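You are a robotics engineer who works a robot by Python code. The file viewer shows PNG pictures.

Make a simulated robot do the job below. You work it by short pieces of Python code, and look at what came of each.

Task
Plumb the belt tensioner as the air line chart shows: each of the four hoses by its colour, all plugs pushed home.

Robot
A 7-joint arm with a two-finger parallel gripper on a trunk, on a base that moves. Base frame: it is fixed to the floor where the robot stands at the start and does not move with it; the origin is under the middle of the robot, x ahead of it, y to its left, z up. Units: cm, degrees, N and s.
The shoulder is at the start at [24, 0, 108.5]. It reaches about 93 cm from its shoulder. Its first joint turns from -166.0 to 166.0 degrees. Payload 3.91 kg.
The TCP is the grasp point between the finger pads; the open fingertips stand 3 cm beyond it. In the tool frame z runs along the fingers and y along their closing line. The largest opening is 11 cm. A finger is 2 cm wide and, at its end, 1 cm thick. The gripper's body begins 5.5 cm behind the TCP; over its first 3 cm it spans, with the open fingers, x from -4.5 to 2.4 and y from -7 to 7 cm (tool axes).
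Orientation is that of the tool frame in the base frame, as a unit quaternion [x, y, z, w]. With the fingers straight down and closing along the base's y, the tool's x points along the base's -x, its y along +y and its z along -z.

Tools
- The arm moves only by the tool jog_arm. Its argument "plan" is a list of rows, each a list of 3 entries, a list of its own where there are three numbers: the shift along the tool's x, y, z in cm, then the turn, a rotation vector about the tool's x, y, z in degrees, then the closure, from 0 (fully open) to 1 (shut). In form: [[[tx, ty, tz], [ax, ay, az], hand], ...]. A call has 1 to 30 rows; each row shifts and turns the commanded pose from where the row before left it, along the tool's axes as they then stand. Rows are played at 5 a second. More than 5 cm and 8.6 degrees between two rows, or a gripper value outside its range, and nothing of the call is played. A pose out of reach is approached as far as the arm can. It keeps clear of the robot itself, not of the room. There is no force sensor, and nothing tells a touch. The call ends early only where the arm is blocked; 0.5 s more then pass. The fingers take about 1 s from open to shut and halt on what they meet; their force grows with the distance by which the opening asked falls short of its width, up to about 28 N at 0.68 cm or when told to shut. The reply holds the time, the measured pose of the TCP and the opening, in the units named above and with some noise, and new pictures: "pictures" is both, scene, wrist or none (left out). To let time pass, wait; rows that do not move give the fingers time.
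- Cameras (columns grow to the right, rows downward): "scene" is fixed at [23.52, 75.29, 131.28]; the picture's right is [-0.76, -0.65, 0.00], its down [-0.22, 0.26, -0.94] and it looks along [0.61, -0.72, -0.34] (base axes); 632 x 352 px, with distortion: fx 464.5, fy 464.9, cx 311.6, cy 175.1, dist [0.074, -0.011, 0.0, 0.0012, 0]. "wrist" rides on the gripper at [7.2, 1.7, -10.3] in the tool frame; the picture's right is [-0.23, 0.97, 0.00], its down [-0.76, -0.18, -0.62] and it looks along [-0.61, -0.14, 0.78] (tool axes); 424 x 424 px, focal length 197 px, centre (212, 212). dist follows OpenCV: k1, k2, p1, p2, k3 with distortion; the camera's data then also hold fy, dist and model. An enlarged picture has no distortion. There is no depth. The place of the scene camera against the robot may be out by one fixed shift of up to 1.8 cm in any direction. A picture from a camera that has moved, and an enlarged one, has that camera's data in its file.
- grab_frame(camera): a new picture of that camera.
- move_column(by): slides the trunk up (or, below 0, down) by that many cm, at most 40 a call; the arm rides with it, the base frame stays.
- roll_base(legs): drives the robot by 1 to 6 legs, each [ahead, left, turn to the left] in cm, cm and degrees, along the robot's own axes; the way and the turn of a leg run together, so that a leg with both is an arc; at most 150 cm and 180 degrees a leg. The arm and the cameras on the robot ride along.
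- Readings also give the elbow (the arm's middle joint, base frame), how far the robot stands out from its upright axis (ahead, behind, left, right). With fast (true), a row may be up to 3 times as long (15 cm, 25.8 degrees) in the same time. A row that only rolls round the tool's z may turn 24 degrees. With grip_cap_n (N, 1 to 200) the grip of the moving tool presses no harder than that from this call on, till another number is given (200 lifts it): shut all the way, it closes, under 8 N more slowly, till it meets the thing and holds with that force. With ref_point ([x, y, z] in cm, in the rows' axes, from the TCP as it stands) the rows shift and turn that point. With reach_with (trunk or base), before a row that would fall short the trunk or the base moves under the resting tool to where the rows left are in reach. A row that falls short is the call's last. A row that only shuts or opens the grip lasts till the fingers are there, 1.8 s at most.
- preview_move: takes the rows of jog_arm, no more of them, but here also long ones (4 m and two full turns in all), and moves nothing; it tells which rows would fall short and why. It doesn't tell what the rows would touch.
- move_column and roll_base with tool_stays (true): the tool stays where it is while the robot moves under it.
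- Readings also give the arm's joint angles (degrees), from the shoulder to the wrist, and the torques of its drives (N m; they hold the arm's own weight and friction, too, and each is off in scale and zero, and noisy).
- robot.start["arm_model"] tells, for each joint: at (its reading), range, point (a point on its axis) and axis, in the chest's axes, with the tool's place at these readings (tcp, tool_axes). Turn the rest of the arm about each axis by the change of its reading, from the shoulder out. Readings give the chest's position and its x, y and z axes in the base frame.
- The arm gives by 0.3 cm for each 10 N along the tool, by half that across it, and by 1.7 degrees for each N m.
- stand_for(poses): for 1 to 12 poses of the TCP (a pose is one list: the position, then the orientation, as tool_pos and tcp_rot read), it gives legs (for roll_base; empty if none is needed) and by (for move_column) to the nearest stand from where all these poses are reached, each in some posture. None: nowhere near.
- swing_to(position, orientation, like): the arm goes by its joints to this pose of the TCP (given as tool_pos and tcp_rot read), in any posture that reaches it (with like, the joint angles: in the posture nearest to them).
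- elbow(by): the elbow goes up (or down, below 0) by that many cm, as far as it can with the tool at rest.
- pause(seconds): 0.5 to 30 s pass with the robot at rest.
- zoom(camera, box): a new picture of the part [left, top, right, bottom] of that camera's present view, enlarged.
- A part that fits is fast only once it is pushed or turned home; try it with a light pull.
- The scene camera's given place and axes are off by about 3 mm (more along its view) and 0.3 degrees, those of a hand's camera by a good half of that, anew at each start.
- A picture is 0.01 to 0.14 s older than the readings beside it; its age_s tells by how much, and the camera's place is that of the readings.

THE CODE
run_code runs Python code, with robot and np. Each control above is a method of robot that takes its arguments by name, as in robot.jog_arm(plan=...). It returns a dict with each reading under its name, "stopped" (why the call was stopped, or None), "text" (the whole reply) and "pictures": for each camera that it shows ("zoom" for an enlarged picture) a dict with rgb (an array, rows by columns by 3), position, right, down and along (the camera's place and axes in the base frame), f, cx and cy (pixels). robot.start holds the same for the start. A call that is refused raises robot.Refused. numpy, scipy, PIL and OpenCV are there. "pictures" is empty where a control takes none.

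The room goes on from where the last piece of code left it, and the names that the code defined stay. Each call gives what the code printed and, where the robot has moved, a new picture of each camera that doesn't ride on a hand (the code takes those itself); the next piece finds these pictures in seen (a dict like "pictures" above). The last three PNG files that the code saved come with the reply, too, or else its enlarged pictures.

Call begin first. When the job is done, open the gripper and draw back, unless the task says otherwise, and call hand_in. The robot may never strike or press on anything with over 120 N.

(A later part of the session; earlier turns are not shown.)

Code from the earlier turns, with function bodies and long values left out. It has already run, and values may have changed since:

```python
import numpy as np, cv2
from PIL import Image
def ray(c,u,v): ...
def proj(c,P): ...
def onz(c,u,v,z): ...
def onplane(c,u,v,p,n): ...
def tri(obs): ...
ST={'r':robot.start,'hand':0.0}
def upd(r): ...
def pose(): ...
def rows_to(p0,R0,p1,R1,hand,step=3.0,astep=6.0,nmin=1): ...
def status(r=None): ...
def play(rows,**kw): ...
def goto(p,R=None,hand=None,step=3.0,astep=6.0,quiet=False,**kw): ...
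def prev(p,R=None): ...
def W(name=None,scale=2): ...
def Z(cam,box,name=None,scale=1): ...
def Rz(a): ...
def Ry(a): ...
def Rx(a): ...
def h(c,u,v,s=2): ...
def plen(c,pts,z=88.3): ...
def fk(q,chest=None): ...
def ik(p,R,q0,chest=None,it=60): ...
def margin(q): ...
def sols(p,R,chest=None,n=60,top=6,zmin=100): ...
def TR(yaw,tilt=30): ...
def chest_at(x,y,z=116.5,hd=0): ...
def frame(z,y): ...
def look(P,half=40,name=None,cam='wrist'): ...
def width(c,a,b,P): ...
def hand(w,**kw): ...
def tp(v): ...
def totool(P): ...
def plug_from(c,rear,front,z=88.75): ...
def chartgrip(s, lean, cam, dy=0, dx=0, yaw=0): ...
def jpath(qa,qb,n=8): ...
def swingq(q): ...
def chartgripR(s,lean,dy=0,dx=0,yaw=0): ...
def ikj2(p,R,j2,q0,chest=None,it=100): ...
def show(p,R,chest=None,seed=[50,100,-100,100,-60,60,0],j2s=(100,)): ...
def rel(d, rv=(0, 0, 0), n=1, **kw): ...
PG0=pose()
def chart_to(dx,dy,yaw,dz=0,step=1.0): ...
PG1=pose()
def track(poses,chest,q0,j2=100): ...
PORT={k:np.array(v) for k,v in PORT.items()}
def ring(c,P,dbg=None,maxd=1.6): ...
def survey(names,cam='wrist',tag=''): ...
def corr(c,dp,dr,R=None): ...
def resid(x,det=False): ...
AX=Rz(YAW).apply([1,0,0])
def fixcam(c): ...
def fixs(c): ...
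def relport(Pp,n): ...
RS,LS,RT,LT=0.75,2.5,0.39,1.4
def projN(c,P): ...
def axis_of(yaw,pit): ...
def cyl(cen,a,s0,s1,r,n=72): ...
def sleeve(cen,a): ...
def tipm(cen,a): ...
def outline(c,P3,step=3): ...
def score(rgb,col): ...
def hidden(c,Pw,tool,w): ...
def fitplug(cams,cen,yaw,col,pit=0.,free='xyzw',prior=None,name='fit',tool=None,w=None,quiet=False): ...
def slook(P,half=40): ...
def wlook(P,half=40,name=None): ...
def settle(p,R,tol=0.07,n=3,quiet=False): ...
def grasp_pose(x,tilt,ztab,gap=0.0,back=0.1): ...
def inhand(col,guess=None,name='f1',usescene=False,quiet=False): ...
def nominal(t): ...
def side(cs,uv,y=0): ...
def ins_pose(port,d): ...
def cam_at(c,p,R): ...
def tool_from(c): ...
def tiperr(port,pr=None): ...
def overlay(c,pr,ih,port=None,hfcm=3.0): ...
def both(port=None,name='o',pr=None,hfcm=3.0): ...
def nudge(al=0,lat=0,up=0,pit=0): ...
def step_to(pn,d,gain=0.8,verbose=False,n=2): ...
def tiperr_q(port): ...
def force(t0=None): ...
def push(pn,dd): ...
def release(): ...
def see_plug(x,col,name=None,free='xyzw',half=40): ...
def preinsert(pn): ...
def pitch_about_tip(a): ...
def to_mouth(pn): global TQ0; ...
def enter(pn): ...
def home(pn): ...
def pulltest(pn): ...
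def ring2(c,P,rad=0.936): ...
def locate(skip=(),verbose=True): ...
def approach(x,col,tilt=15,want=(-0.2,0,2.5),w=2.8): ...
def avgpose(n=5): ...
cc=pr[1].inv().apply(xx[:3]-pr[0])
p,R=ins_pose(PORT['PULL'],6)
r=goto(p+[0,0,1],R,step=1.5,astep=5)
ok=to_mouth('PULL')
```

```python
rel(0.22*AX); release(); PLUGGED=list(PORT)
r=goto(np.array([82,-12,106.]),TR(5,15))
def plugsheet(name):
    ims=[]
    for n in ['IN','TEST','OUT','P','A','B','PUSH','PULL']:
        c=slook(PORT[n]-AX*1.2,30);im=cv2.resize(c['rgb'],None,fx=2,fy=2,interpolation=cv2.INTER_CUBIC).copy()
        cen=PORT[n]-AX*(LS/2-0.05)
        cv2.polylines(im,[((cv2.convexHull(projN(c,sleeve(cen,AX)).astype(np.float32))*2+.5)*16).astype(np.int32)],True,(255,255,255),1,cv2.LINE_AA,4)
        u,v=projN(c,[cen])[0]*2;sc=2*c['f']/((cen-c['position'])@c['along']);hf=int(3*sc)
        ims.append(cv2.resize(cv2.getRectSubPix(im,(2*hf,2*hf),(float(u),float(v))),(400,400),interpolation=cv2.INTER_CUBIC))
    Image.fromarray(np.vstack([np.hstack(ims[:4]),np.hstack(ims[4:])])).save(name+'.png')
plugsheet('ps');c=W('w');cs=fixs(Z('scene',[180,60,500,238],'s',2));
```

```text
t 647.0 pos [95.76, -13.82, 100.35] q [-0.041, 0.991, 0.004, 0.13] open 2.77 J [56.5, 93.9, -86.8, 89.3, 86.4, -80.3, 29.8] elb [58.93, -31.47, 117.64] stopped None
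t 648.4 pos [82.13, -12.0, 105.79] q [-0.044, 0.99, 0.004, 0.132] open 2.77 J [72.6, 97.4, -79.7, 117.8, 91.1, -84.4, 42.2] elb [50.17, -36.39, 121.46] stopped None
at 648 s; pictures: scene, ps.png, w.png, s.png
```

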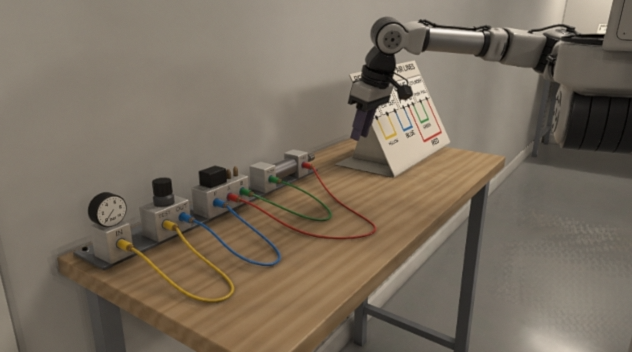

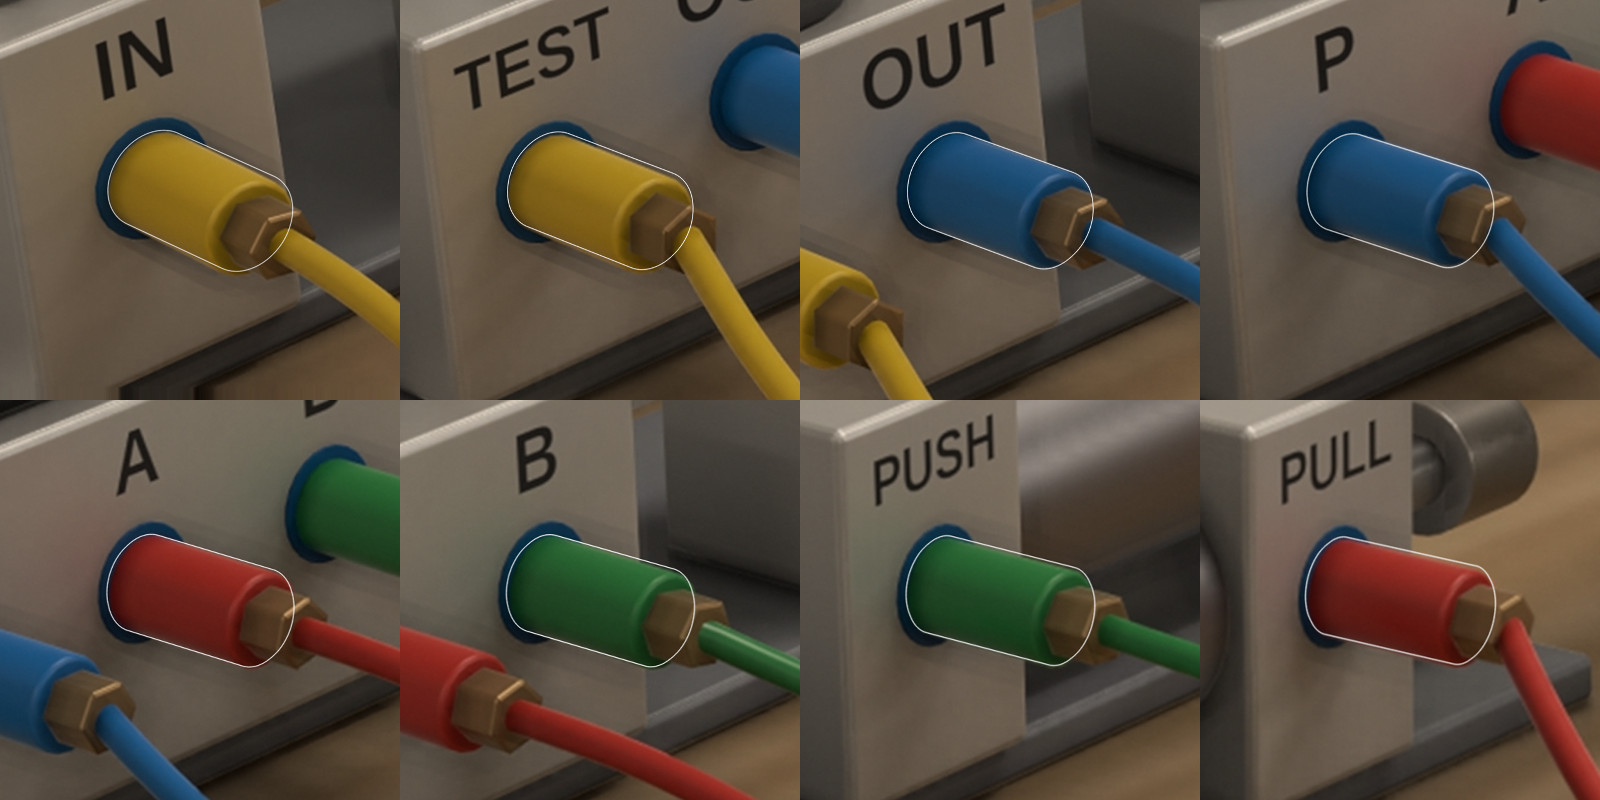

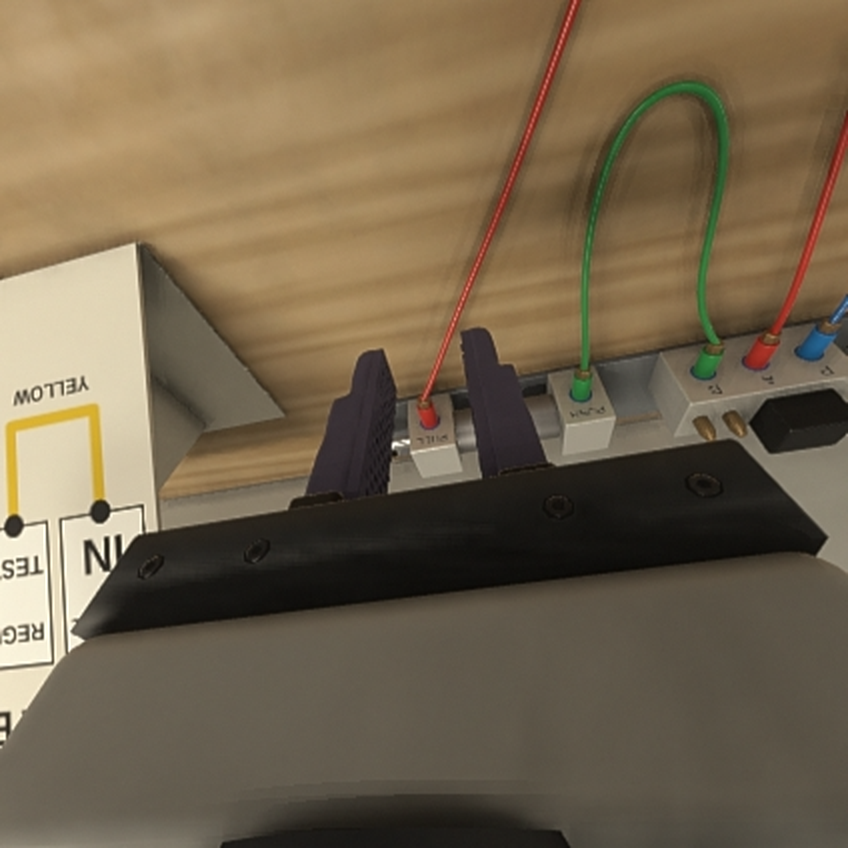

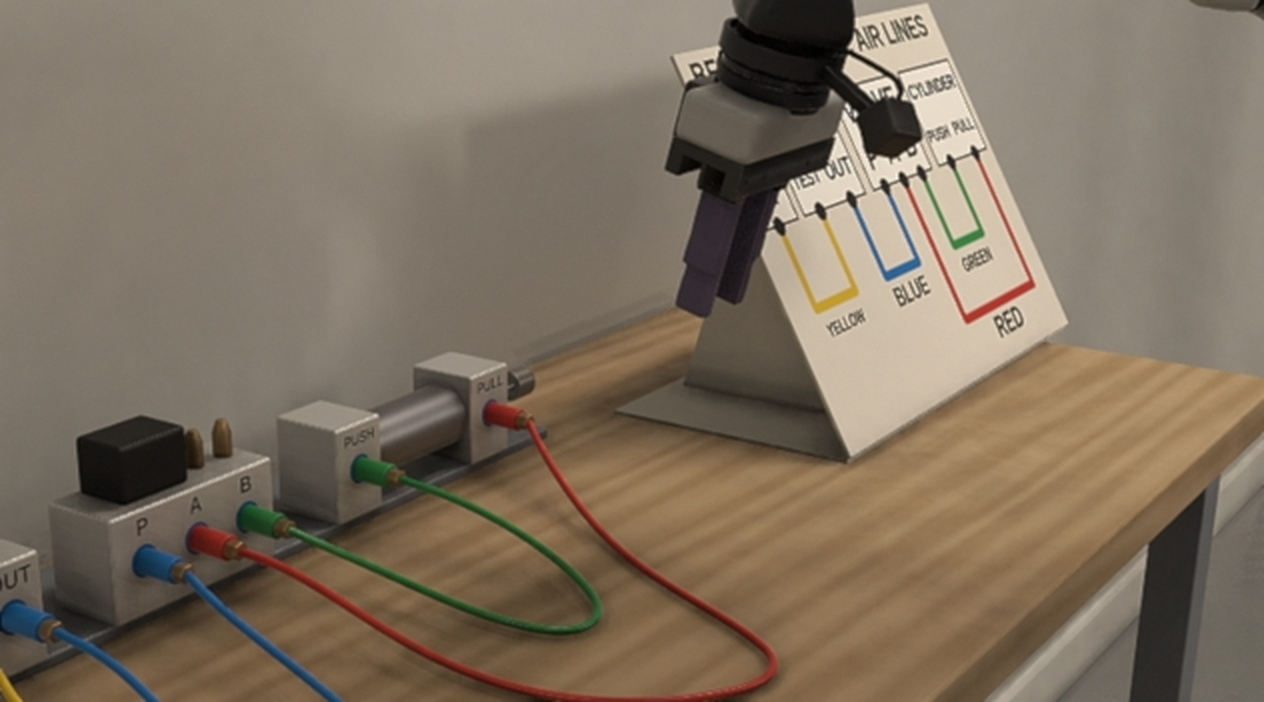

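```python
print(PG0[0],PG0[1].as_matrix().round(3));print(PG1[0],PG1[1].as_matrix().round(3))
for j in robot.start['arm_model']['joints'] if 'joints' in robot.start['arm_model'] else [robot.start['arm_model']]: print(j)
zt=PG1[1].apply([0,0,1])
path=[(PG1[0]-6*zt,PG1[1]),(PG1[0],PG1[1]),(PG0[0]+[-3,-30,0],Rz(5)*PG0[1]),(PG0[0]+[-3,-15,0],Rz(4)*PG0[1]),(PG0[0]+[-2,-1,0],Rz(3)*PG0[1]),(PG0[0]+[-2,-8,0],Rz(3)*PG0[1])]
for b in [(18,-62),(18,-55)]:
  for q0 in ([50,82,-94,100,-33,55,-45],[50,82,-94,100,147,-55,135],[50,82,-94,100,-213+360,-55,-225+360]):
    print(b,q0);track(path,chest_at(*b),q0,j2=90)
```

```text
[ 85.67 -32.48  99.94] [[ 0.45  0.87 -0.21]
 [ 0.42 -0.    0.91]
 [ 0.79 -0.5  -0.37]]
[ 93.27 -69.8  100.04] [[ 0.41  0.86 -0.29]
 [ 0.46  0.08  0.88]
 [ 0.79 -0.5  -0.37]]
{'at': [-1.04, 115.51, -55.46, 113.84, -51.05, 107.09, -50.99], 'range': [[-164.0, 164.0], [-66.0, 124.0], [-147.0, 147.0], [2.0, 147.0], [-164.0, 164.0], [-115.0, 115.0], [-172.0, 172.0]], 'point': [[10.0, 0.0, 10.0], [10.0, 0.0, 0.0], [19.75, 0.18, 4.65], [41.57, 3.48, 17.31], [37.18, 13.26, 22.82], [22.45, 31.44, 30.01], [22.45, 31.44, 23.01]], 'axis': [[0.0, 0.0, -1.0], [0.0182, -0.9998, 0.0], [0.9024, 0.0164, 0.4307], [-0.3444, -0.5734, 0.7434], [-0.6017, 0.7426, 0.294], [-0.7769, -0.6296, 0.0001], [-0.0001, 0.0, -1.0]], 'slides': [False, False, False, False, False, False, False], 'tcp': [22.45, 31.44, 9.51], 'tool_axes': [[-1.0, -0.0002, 0.0001], [-0.0002, 1.0, 0.0], [-0.0001, 0.0, -1.0]]}
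(18, -62) [50, 82, -94, 100, -33, 55, -45]
    [ 95. -75. 102.] m12 [  55.   90. -103.   55.  -18.  103.  -74.] elbow [ 65. -90. 116.]
    [ 93. -70. 100.] m23 [  58.   90. -104.   69.  -17.   92.  -73.] elbow [ 64. -91. 116.]
    [ 83. -62. 100.] m34 [  72.   90. -103.  102.  -22.   74.  -66.] elbow [ 56. -95. 116.]
    [ 83. -47. 100.] m34 [  59.   90. -104.  110.  -22.   54.  -58.] elbow [ 64. -91. 116.]
    [ 84. -33. 100.] m34 [  40.   90. -103.  106.  -22.   39.  -51.] elbow [ 72. -83. 116.]
    [ 84. -40. 100.] m34 [  50.   90. -104.  108.  -22.   45.  -55.] elbow [ 68. -87. 116.]
(18, -62) [50, 82, -94, 100, 147, -55, 135]
    [ 95. -75. 102.] m2 [  55.   90. -103.   55.  162. -103.  106.] elbow [ 65. -90. 116.]
    [ 93. -70. 100.] m1 [  58.   90. -105.   69.  163.  -92.  107.] elbow [ 64. -91. 116.]
    [ 83. -62. 100.] m6 [  72.   90. -103.  102.  158.  -74.  114.] elbow [ 56. -95. 116.]
    [ 83. -47. 100.] m6 [  59.   90. -104.  110.  158.  -54.  122.] elbow [ 64. -91. 116.]
    [ 84. -33. 100.] m6 [  40.   90. -103.  106.  158.  -39.  129.] elbow [ 72. -83. 116.]
    [ 84. -40. 100.] m6 [  50.   90. -104.  108.  158.  -45.  125.] elbow [ 68. -87. 116.]
(18, -62) [50, 82, -94, 100, 147, -55, 135]
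    [ 95. -75. 102.] m2 [  55.   90. -103.   55.  162. -103.  106.] elbow [ 65. -90. 116.]
    [ 93. -70. 100.] m1 [  58.   90. -105.   69.  163.  -92.  107.] elbow [ 64. -91. 116.]
    [ 83. -62. 100.] m6 [  72.   90. -103.  102.  158.  -74.  114.] elbow [ 56. -95. 116.]
    [ 83. -47. 100.] m6 [  59.   90. -104.  110.  158.  -54.  122.] elbow [ 64. -91. 116.]
    [ 84. -33. 100.] m6 [  40.   90. -103.  106.  158.  -39.  129.] elbow [ 72. -83. 116.]
    [ 84. -40. 100.] m6 [  50.   90. -104.  108.  158.  -45.  125.] elbow [ 68. -87. 116.]
(18, -55) [50, 82, -94, 100, -33, 55, -45]
    [ 95. -75. 102.] m-1 [  50.   90. -108.   36.  -16.  116.  -82.] elbow [ 68. -81. 115.]
    [ 93. -70. 100.] m12 [  58.   90. -106.   57.  -17.  103.  -78.] elbow [ 64. -84. 116.]
    [ 83. -62. 100.] m31 [  75.   90. -103.   95.  -22.   84.  -69.] elbow [ 54. -89. 116.]
    [ 83. -47. 100.] m34 [  66.   90. -103.  107.  -22.   62.  -61.] elbow [ 60. -86. 116.]
    [ 84. -33. 100.] m34 [  49.   90. -104.  108.  -22.   45.  -55.] elbow [ 68. -80. 116.]
    [ 84. -40. 100.] m34 [  58.   90. -104.  108.  -22.   53.  -58.] elbow [ 64. -84. 116.]
(18, -55) [50, 82, -94, 100, 147, -55, 135]
    [ 95. -75. 102.] m-1 [  50.   90. -108.   36.  164. -116.   98.] elbow [ 68. -81. 115.]
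    [ 93. -70. 100.] m1 [  58.   90. -106.   57.  163. -103.  102.] elbow [ 64. -84. 116.]
    [ 83. -62. 100.] m6 [  75.   90. -103.   95.  158.  -84.  111.] elbow [ 54. -89. 116.]
    [ 83. -47. 100.] m6 [  66.   90. -103.  107.  158.  -62.  119.] elbow [ 60. -86. 116.]
    [ 84. -33. 100.] m6 [  49.   90. -104.  108.  158.  -45.  125.] elbow [ 68. -80. 116.]
    [ 84. -40. 100.] m6 [  58.   90. -104.  108.  158.  -53.  122.] elbow [ 64. -84. 116.]
(18, -55) [50, 82, -94, 100, 147, -55, 135]
    [ 95. -75. 102.] m-1 [  50.   90. -108.   36.  164. -116.   98.] elbow [ 68. -81. 115.]
    [ 93. -70. 100.] m1 [  58.   90. -106.   57.  163. -103.  102.] elbow [ 64. -84. 116.]
    [ 83. -62. 100.] m6 [  75.   90. -103.   95.  158.  -84.  111.] elbow [ 54. -89. 116.]
    [ 83. -47. 100.] m6 [  66.   90. -103.  107.  158.  -62.  119.] elbow [ 60. -86. 116.]
    [ 84. -33. 100.] m6 [  49.   90. -104.  108.  158.  -45.  125.] elbow [ 68. -80. 116.]
    [ 84. -40. 100.] m6 [  58.   90. -104.  108.  158.  -53.  122.] elbow [ 64. -84. 116.]
at 648 s; pictures: none, as the robot has not moved
```

```python
r=goto(np.array([82,-8,110.]),TR(5,15))
r=upd(robot.roll_base(legs=[[-7.5,4,0]]));status(r);print(r['robot x, y, heading'])
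QS=[[62,105,-90,118,80,-65,50],[70,105,-88,123,45,-40,30],[75,105,-88,125,0,-25,0],[75,105,-88,125,-15,35,-25],[78,102,-92,128,-20,55,-45]]
for q in QS:
    p,Rm,pts,_=fk(q);print(q,p.round(0),'z',Rm[:,2].round(2),'wrist',pts[5].round(0),'elbow',pts[3].round(0))
```

```text
t 649.1 pos [81.77, -7.87, 110.09] q [-0.044, 0.991, 0.006, 0.128] open 2.77 J [67.9, 100.7, -74.8, 117.1, 95.9, -88.2, 47.2] elb [52.51, -34.74, 123.67] stopped None
t 650.5 pos [74.34, -4.2, 110.05] q [-0.045, 0.991, 0.007, 0.129] open 2.77 J [67.8, 100.7, -74.8, 117.1, 95.9, -88.2, 47.1] elb [45.18, -30.74, 123.65] stopped None
[4.09, 0.12, 0.9]
[62, 105, -90, 118, 80, -65, 50] [ 80.   1. 104.] z [ 0.48  0.06 -0.88] wrist [ 71.  -1. 122.] elbow [ 48. -29. 125.]
[70, 105, -88, 123, 45, -40, 30] [ 86.   1. 114.] z [ 0.87  0.25 -0.42] wrist [ 68.  -4. 122.] elbow [ 44. -31. 126.]
[75, 105, -88, 125, 0, -25, 0] [ 85.   2. 122.] z [ 0.9   0.44 -0.01] wrist [ 66.  -7. 122.] elbow [ 41. -32. 126.]
[75, 105, -88, 125, -15, 35, -25] [ 69.  12. 114.] z [ 0.11  0.92 -0.37] wrist [ 66.  -7. 122.] elbow [ 41. -32. 126.]
[78, 102, -92, 128, -20, 55, -45] [ 60.   9. 109.] z [-0.23  0.85 -0.47] wrist [ 65.  -8. 118.] elbow [ 39. -33. 124.]
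at 650 s; pictures: scene
```

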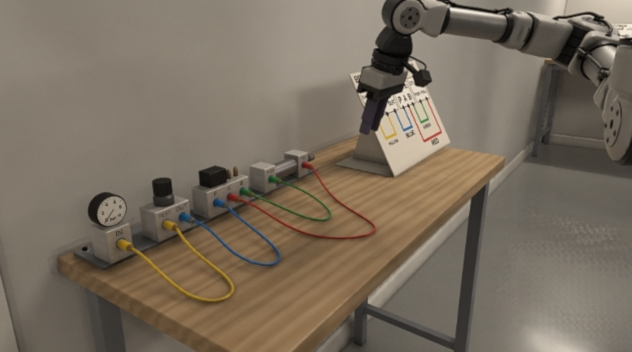

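```python
for q in QS:
    r=swingq(q)
    if r['stopped']: break
print(r['stands out'])
```

```text
t 652.2 pos [80.35, 0.54, 103.99] q [-0.107, 0.962, 0.005, 0.249] open 2.77 J [62.2, 101.5, -87.5, 118.2, 78.2, -68.7, 49.3] elb [48.19, -29.08, 122.87] stopped None
t 653.6 pos [85.78, 0.96, 113.48] q [-0.392, 0.745, -0.109, 0.528] open 2.77 J [69.7, 102.1, -86.7, 122.9, 45.4, -42.0, 27.0] elb [43.96, -31.32, 123.98] stopped None
t 655.2 pos [84.91, 1.93, 121.74] q [0.65, -0.29, 0.448, -0.542] open 2.77 J [75.1, 104.0, -87.8, 125.0, 0.8, -24.6, -2.1] elb [40.83, -32.37, 125.03] stopped None
t 657.2 pos [68.82, 11.97, 114.46] q [0.782, 0.272, 0.246, -0.504] open 2.77 J [74.8, 103.2, -87.2, 124.7, -18.1, 35.7, -22.4] elb [40.91, -32.61, 124.48] stopped None
t 658.3 pos [60.46, 8.98, 108.76] q [0.706, 0.486, 0.174, -0.485] open 2.77 J [78.2, 100.0, -90.8, 127.8, -21.8, 55.9, -43.0] elb [39.28, -33.72, 122.31] stopped None
[66.3, 34.0, 34.0, 41.3]
at 658 s; pictures: scene
```

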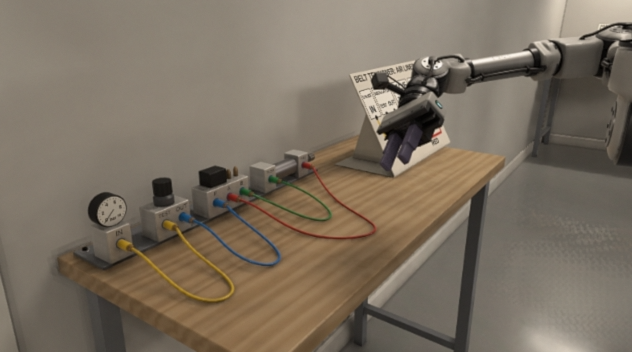

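```python
r=upd(robot.roll_base(legs=[[9,-20,-0.9],[0,-42,0],[4.5,0,0]]));status(r);print(r['robot x, y, heading'])
bx,by,hd=r['robot x, y, heading']
p,R=pose()
path=[(p,R),((78,-66,107),PG1[1]),((84,-78,104),PG1[1]),(PG1[0]-6.5*zt,PG1[1]),(PG1[0],PG1[1])]
track(path,chest_at(bx,by,hd=hd),r['joint angles'],j2=95)
```

```text
t 664.7 pos [74.19, -53.71, 108.72] q [0.708, 0.483, 0.175, -0.484] open 2.77 J [78.1, 100.1, -90.8, 127.7, -21.8, 56.0, -42.9] elb [52.74, -96.45, 121.98] stopped None
[18.06, -62.53, 0.5]
    [ 74. -54. 109.] m19 [ 78.  95. -89. 128. -28.  58. -38.] elbow [ 53. -97. 120.]
    [ 78. -66. 107.] m29 [ 82.  95. -97. 110. -18.  79. -62.] elbow [ 51. -97. 119.]
    [ 84. -78. 104.] m18 [  76.   95. -103.   82.  -17.   97.  -74.] elbow [ 55. -96. 119.]
    [ 95. -76. 102.] m13 [  54.   95. -112.   55.   -9.  102.  -80.] elbow [ 66. -89. 118.]
    [ 93. -70. 100.] m24 [  57.   95. -112.   69.  -10.   91.  -78.] elbow [ 65. -90. 118.]
at 665 s; pictures: scene
```

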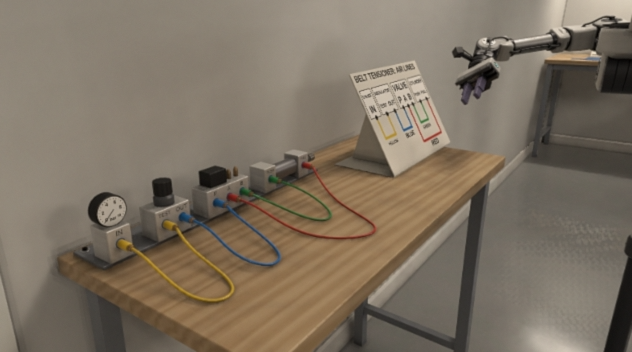

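```python
hand(4)
r=goto(np.array([78,-66,107.]),PG1[1],step=2.5)
r=goto(np.array([84,-79,104.]),PG1[1],step=2.5)
r=goto(PG1[0]-7.5*zt,PG1[1],step=2)
c=W('w');cs=fixs(Z('scene',[340,50,540,162],'s',2));
```

```text
t 668.1 pos [77.81, -66.06, 106.97] q [0.652, 0.507, 0.188, -0.531] open 3.97 J [82.3, 91.0, -92.9, 109.5, -21.3, 80.3, -57.0] elb [50.42, -97.44, 116.2] stopped None
t 669.8 pos [83.94, -79.04, 103.98] q [0.65, 0.508, 0.192, -0.531] open 3.97 J [76.3, 89.3, -95.8, 80.6, -22.5, 100.4, -68.4] elb [53.94, -96.57, 115.28] stopped None
t 671.4 pos [95.44, -76.02, 102.8] q [0.654, 0.509, 0.188, -0.527] open 3.97 J [54.3, 88.4, -97.1, 52.2, -21.9, 106.1, -71.6] elb [65.77, -89.5, 114.54] stopped None
at 671 s; pictures: scene, w.png, s.png
```

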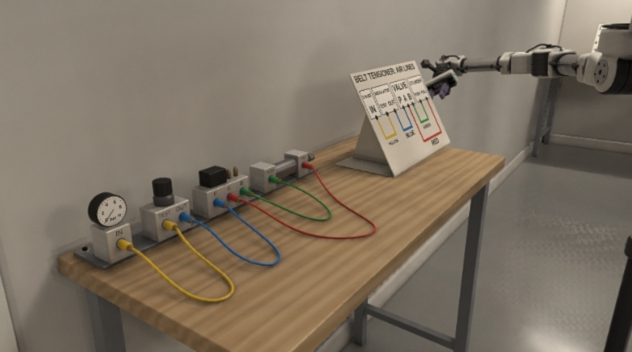

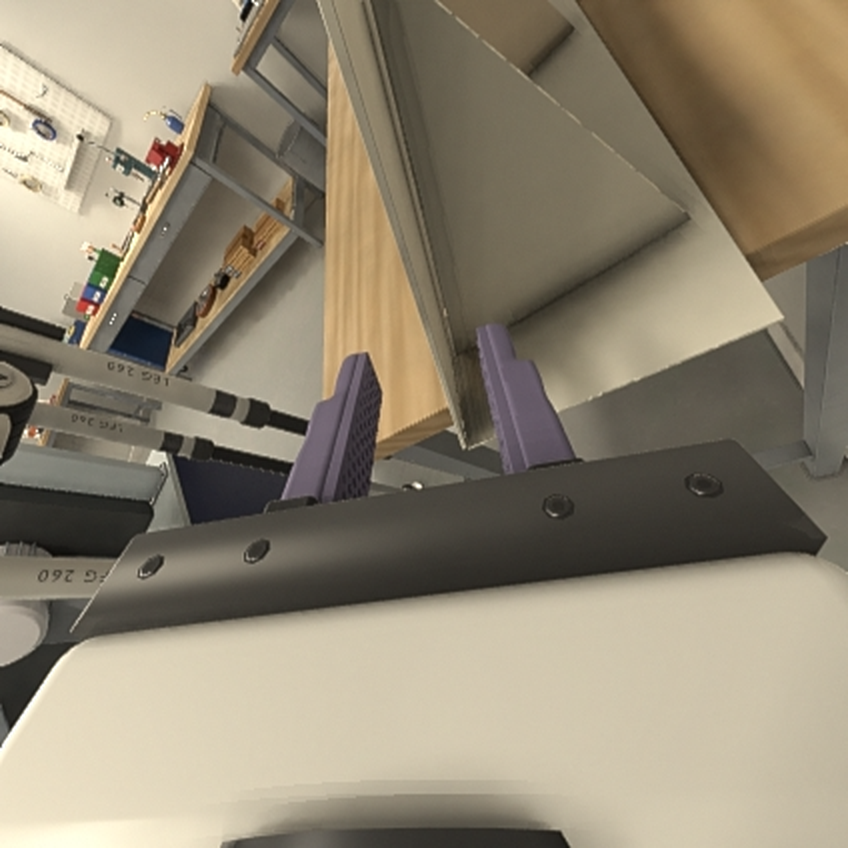

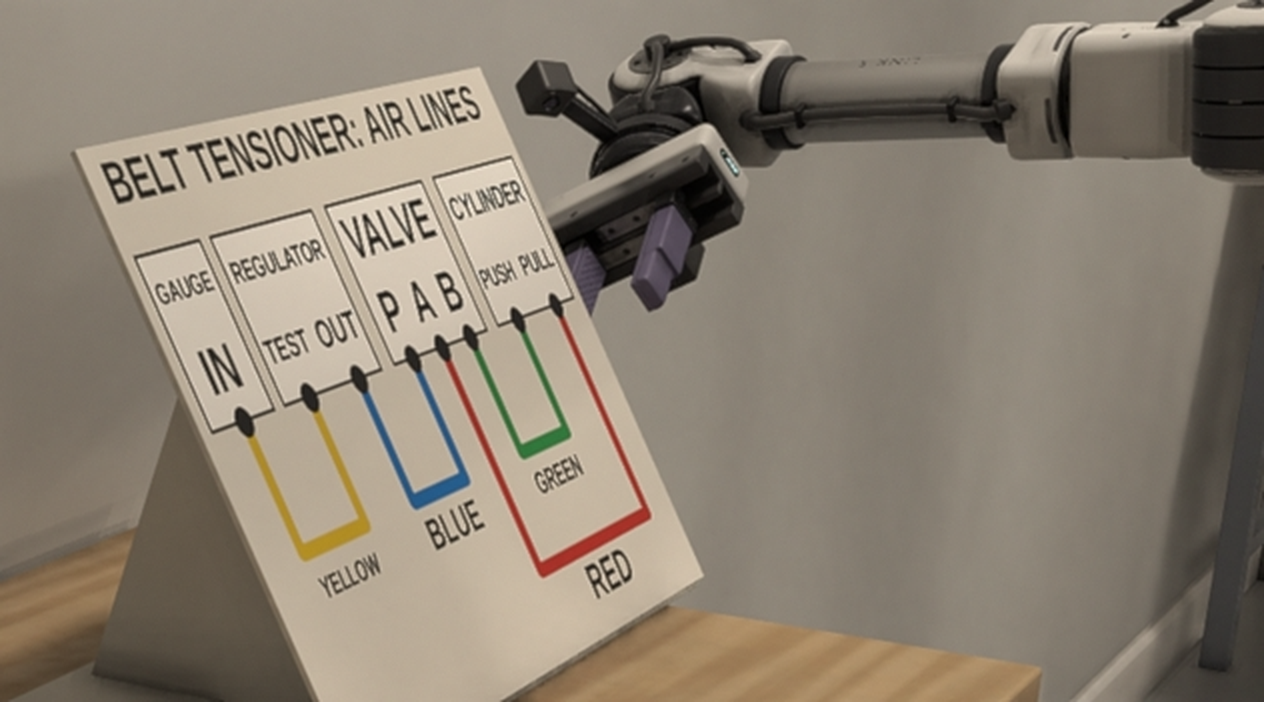

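```python
r=goto(PG1[0]-3*zt,PG1[1],step=1.0)
r=goto(PG1[0],PG1[1],step=0.8);upd(robot.pause(seconds=0.5))
c=W('w');Z('wrist',[160,130,270,240],'z',2);cs=fixs(Z('scene',[340,50,540,162],'s',2));
```

```text
t 672.7 pos [94.16, -72.76, 101.24] q [0.65, 0.509, 0.192, -0.532] open 3.97 J [57.3, 88.1, -98.5, 62.5, -20.8, 98.7, -70.5] elb [64.17, -90.85, 113.64] stopped None
t 674.1 pos [93.35, -69.81, 99.91] q [0.654, 0.505, 0.19, -0.531] open 3.97 J [58.5, 89.9, -101.3, 69.4, -18.4, 92.6, -69.8] elb [63.84, -91.25, 113.49] stopped None
at 675 s; pictures: scene, w.png, z.png, s.png
```

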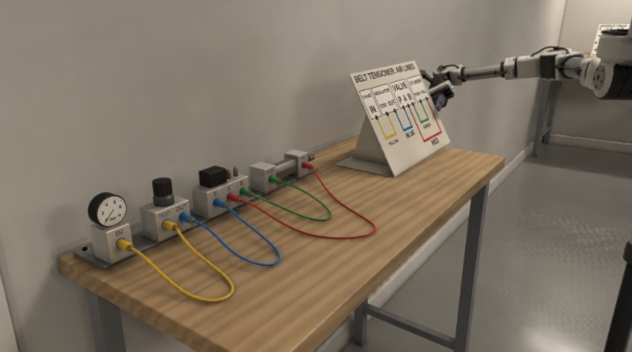

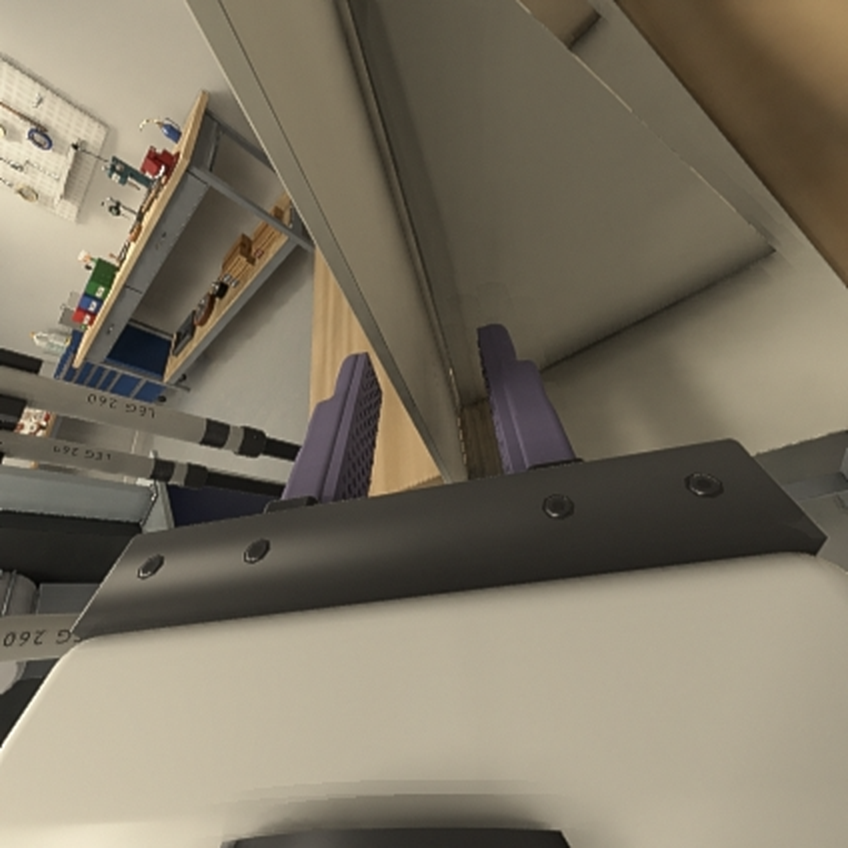

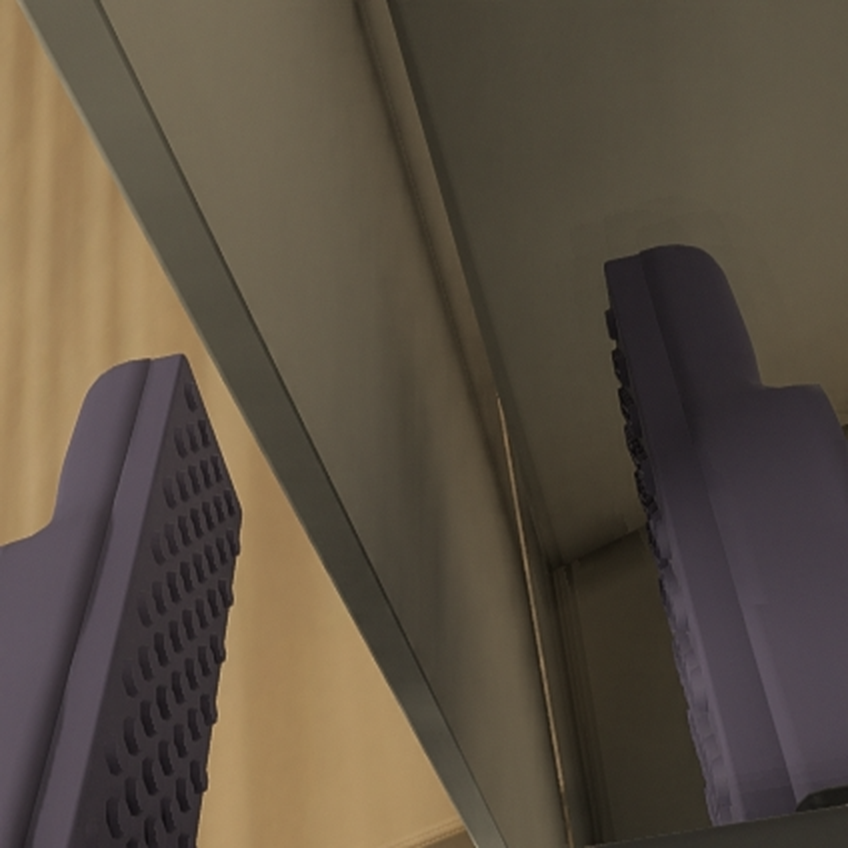

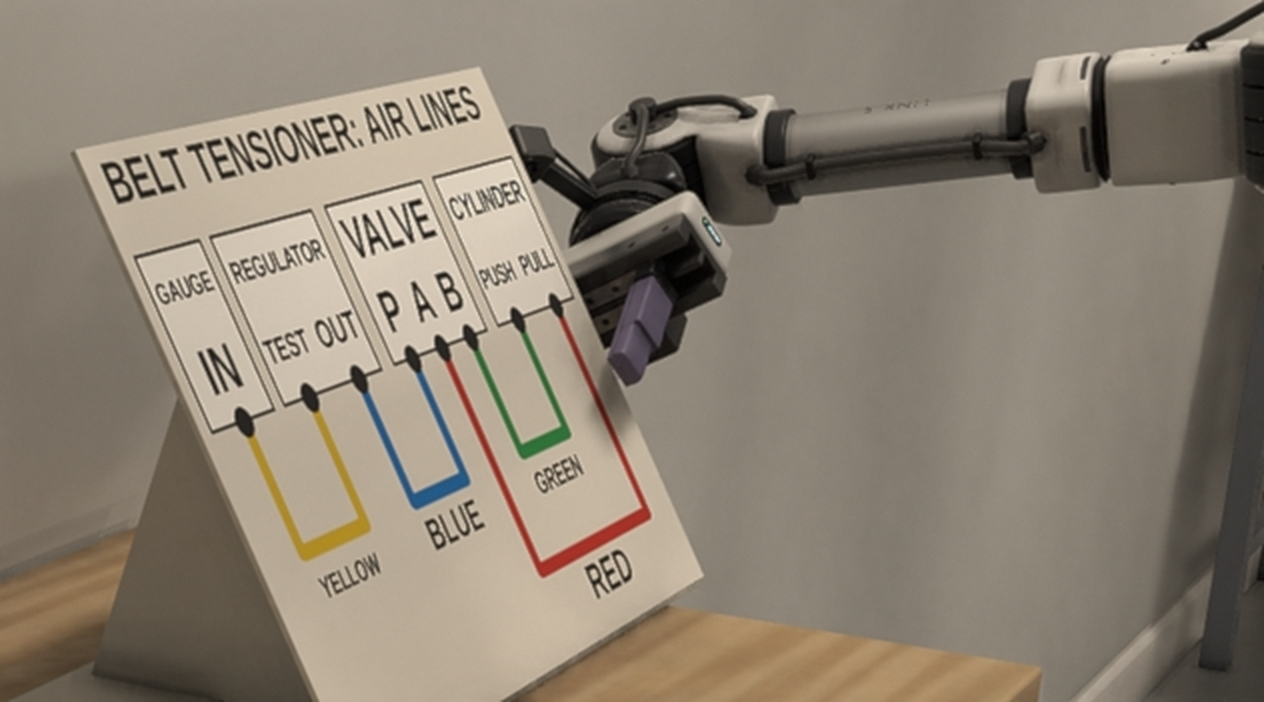

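```python
r=hand(0);status(r);upd(robot.pause(seconds=0.5));TQC=np.array(ST['r']['joint torques'])
r=chart_to(4,-33,4)
r=chart_to(-2.5,-27,3)
c=W('w');cs=fixs(Z('scene',[180,60,500,238],'s',2));print(np.array(ST['r']['joint torques'])-TQC)
```

```text
t 675.5 pos [93.38, -69.8, 99.94] q [0.653, 0.505, 0.191, -0.531] open 0.32 J [58.4, 89.9, -101.2, 69.2, -18.4, 92.7, -69.9] elb [63.87, -91.08, 113.57] stopped None
t 677.6 pos [89.54, -65.41, 99.91] q [0.657, 0.5, 0.195, -0.529] open 0.32 J [63.8, 91.0, -101.7, 84.9, -18.1, 82.2, -67.0] elb [61.1, -93.13, 114.17] stopped None
t 679.6 pos [83.23, -59.53, 99.93] q [0.661, 0.495, 0.202, -0.527] open 0.32 J [69.9, 91.4, -102.4, 104.2, -19.9, 68.3, -63.1] elb [57.66, -95.16, 115.46] stopped None
[-1.02 -4.64  0.94  1.16 -0.01  0.42 -0.15]
at 680 s; pictures: scene, w.png, s.png
```

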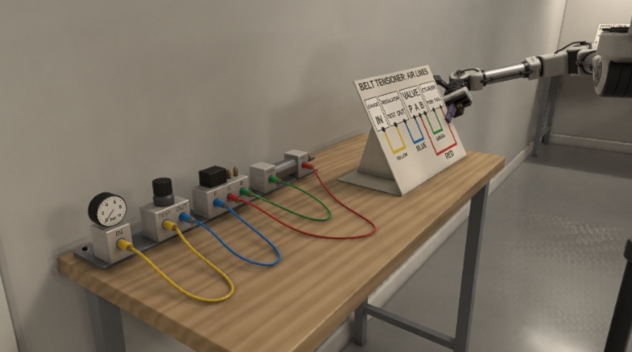

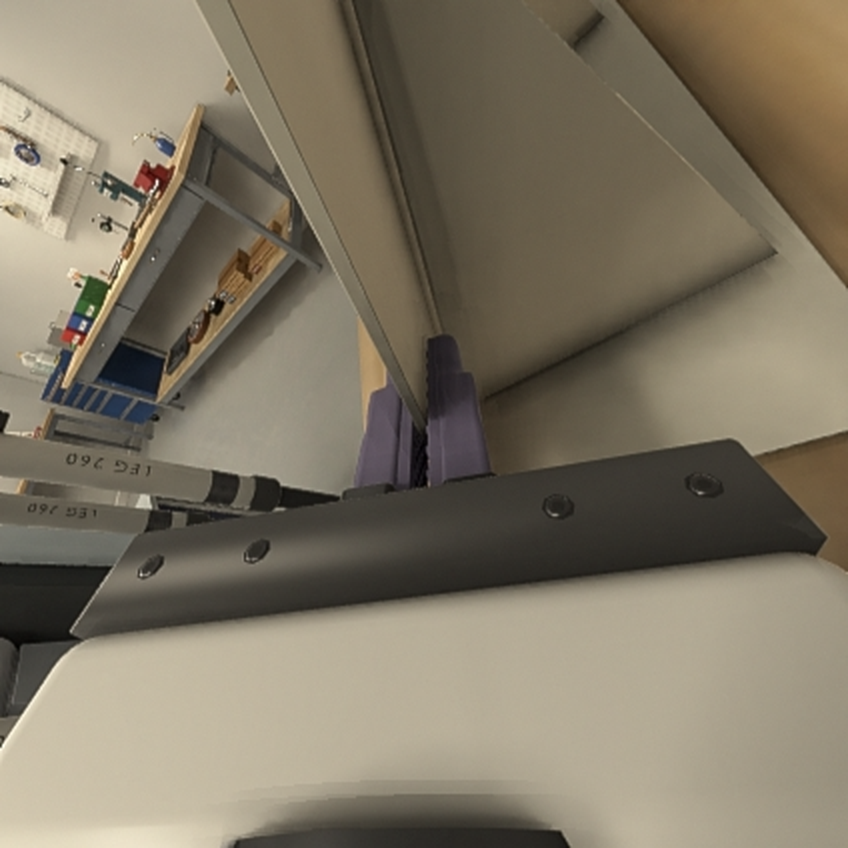

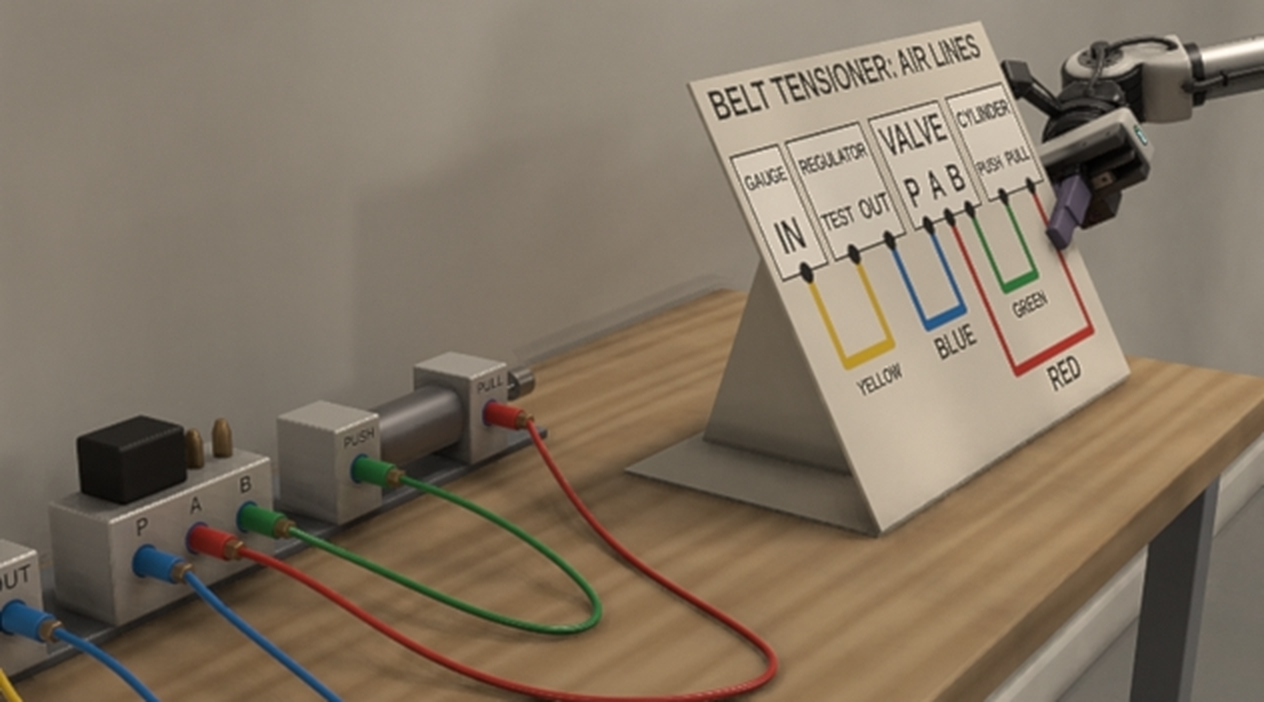

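```python
print('FL',onz(*h(cs,877,534),88.05),'BL',onz(*h(cs,626,470),88.1))
r=chart_to(-2.5,-19,3,step=0.7)
cs=fixs(Z('scene',[200,130,420,253],'s1',2))
r=chart_to(-2.5,-14,3,step=0.5)
cs=fixs(Z('scene',[200,130,420,253],'s2',2));print(np.array(ST['r']['joint torques'])-TQC)
```

```text
FL [ 75.21 -20.09  88.05] BL [ 93.95 -19.06  88.1 ]
t 682.3 pos [83.19, -51.46, 99.87] q [0.659, 0.497, 0.198, -0.528] open 0.32 J [62.3, 90.8, -103.2, 107.9, -20.6, 57.9, -59.7] elb [61.56, -92.67, 115.87] stopped None
t 684.7 pos [83.42, -46.55, 99.83] q [0.662, 0.495, 0.199, -0.527] open 0.32 J [57.0, 90.4, -102.8, 108.9, -21.6, 51.8, -56.5] elb [64.62, -90.54, 115.1] stopped None
[-1.03 -5.71  0.21  1.75 -0.49 -0.24 -0.16]
at 685 s; pictures: scene, s1.png, s2.png
```

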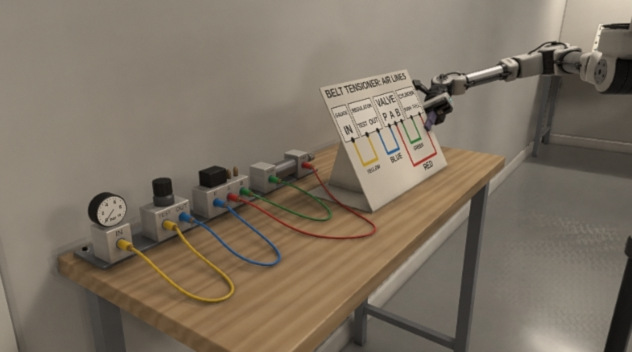

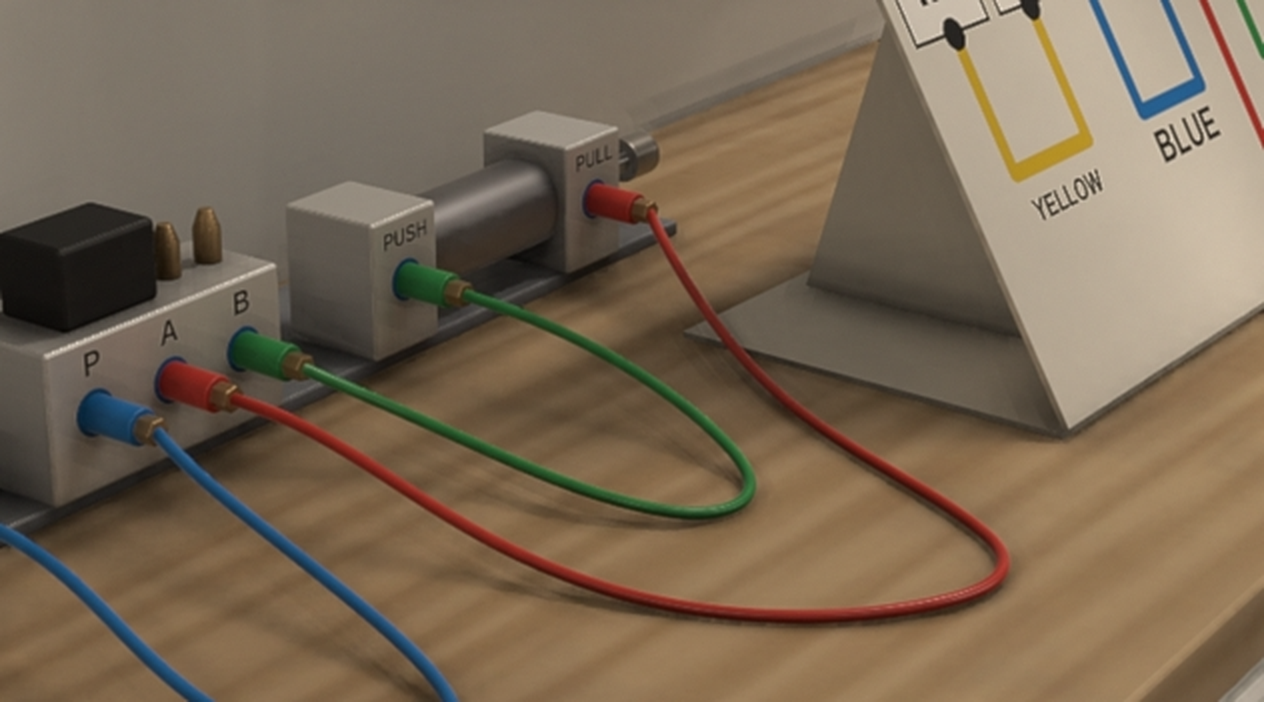

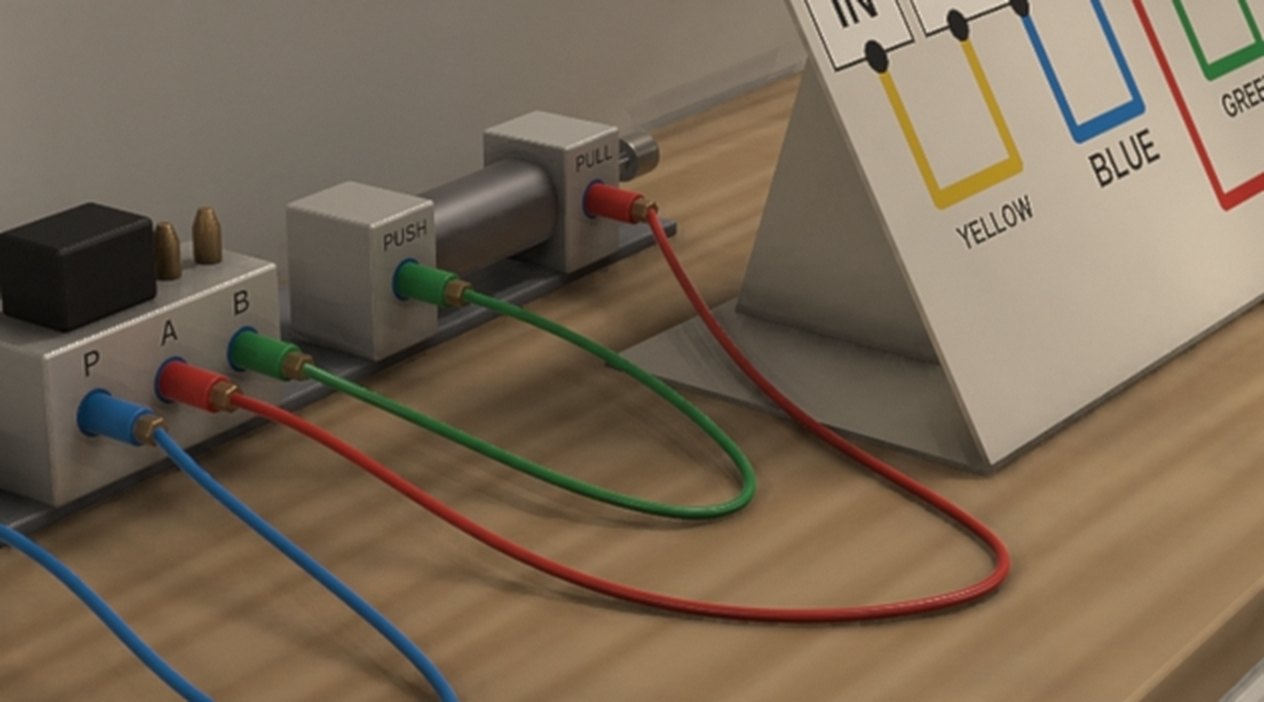

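```python
r=chart_to(-2.5,-10,3,step=0.4)
cs=fixs(Z('scene',[200,140,420,263],'s1',2));print(np.array(ST['r']['joint torques'])-TQC)
r=chart_to(-2.5,-7,3,step=0.4)
cs=fixs(Z('scene',[200,140,420,263],'s2',2));print(np.array(ST['r']['joint torques'])-TQC)
```

```text
t 687.2 pos [83.12, -42.3, 99.93] q [0.663, 0.497, 0.201, -0.523] open 0.32 J [52.4, 90.7, -102.6, 109.8, -22.5, 46.6, -53.8] elb [66.56, -88.97, 115.62] stopped None
[ 0.03 -5.47  1.42  1.18 -0.23 -0.13 -0.19]
t 689.2 pos [83.11, -39.65, 99.85] q [0.663, 0.496, 0.199, -0.524] open 0.32 J [48.6, 91.2, -102.8, 109.3, -21.8, 43.7, -52.8] elb [68.37, -86.71, 115.67] stopped None
[-0.58 -5.    1.68  0.87 -0.22 -0.14 -0.24]
at 689 s; pictures: scene, s1.png, s2.png
```

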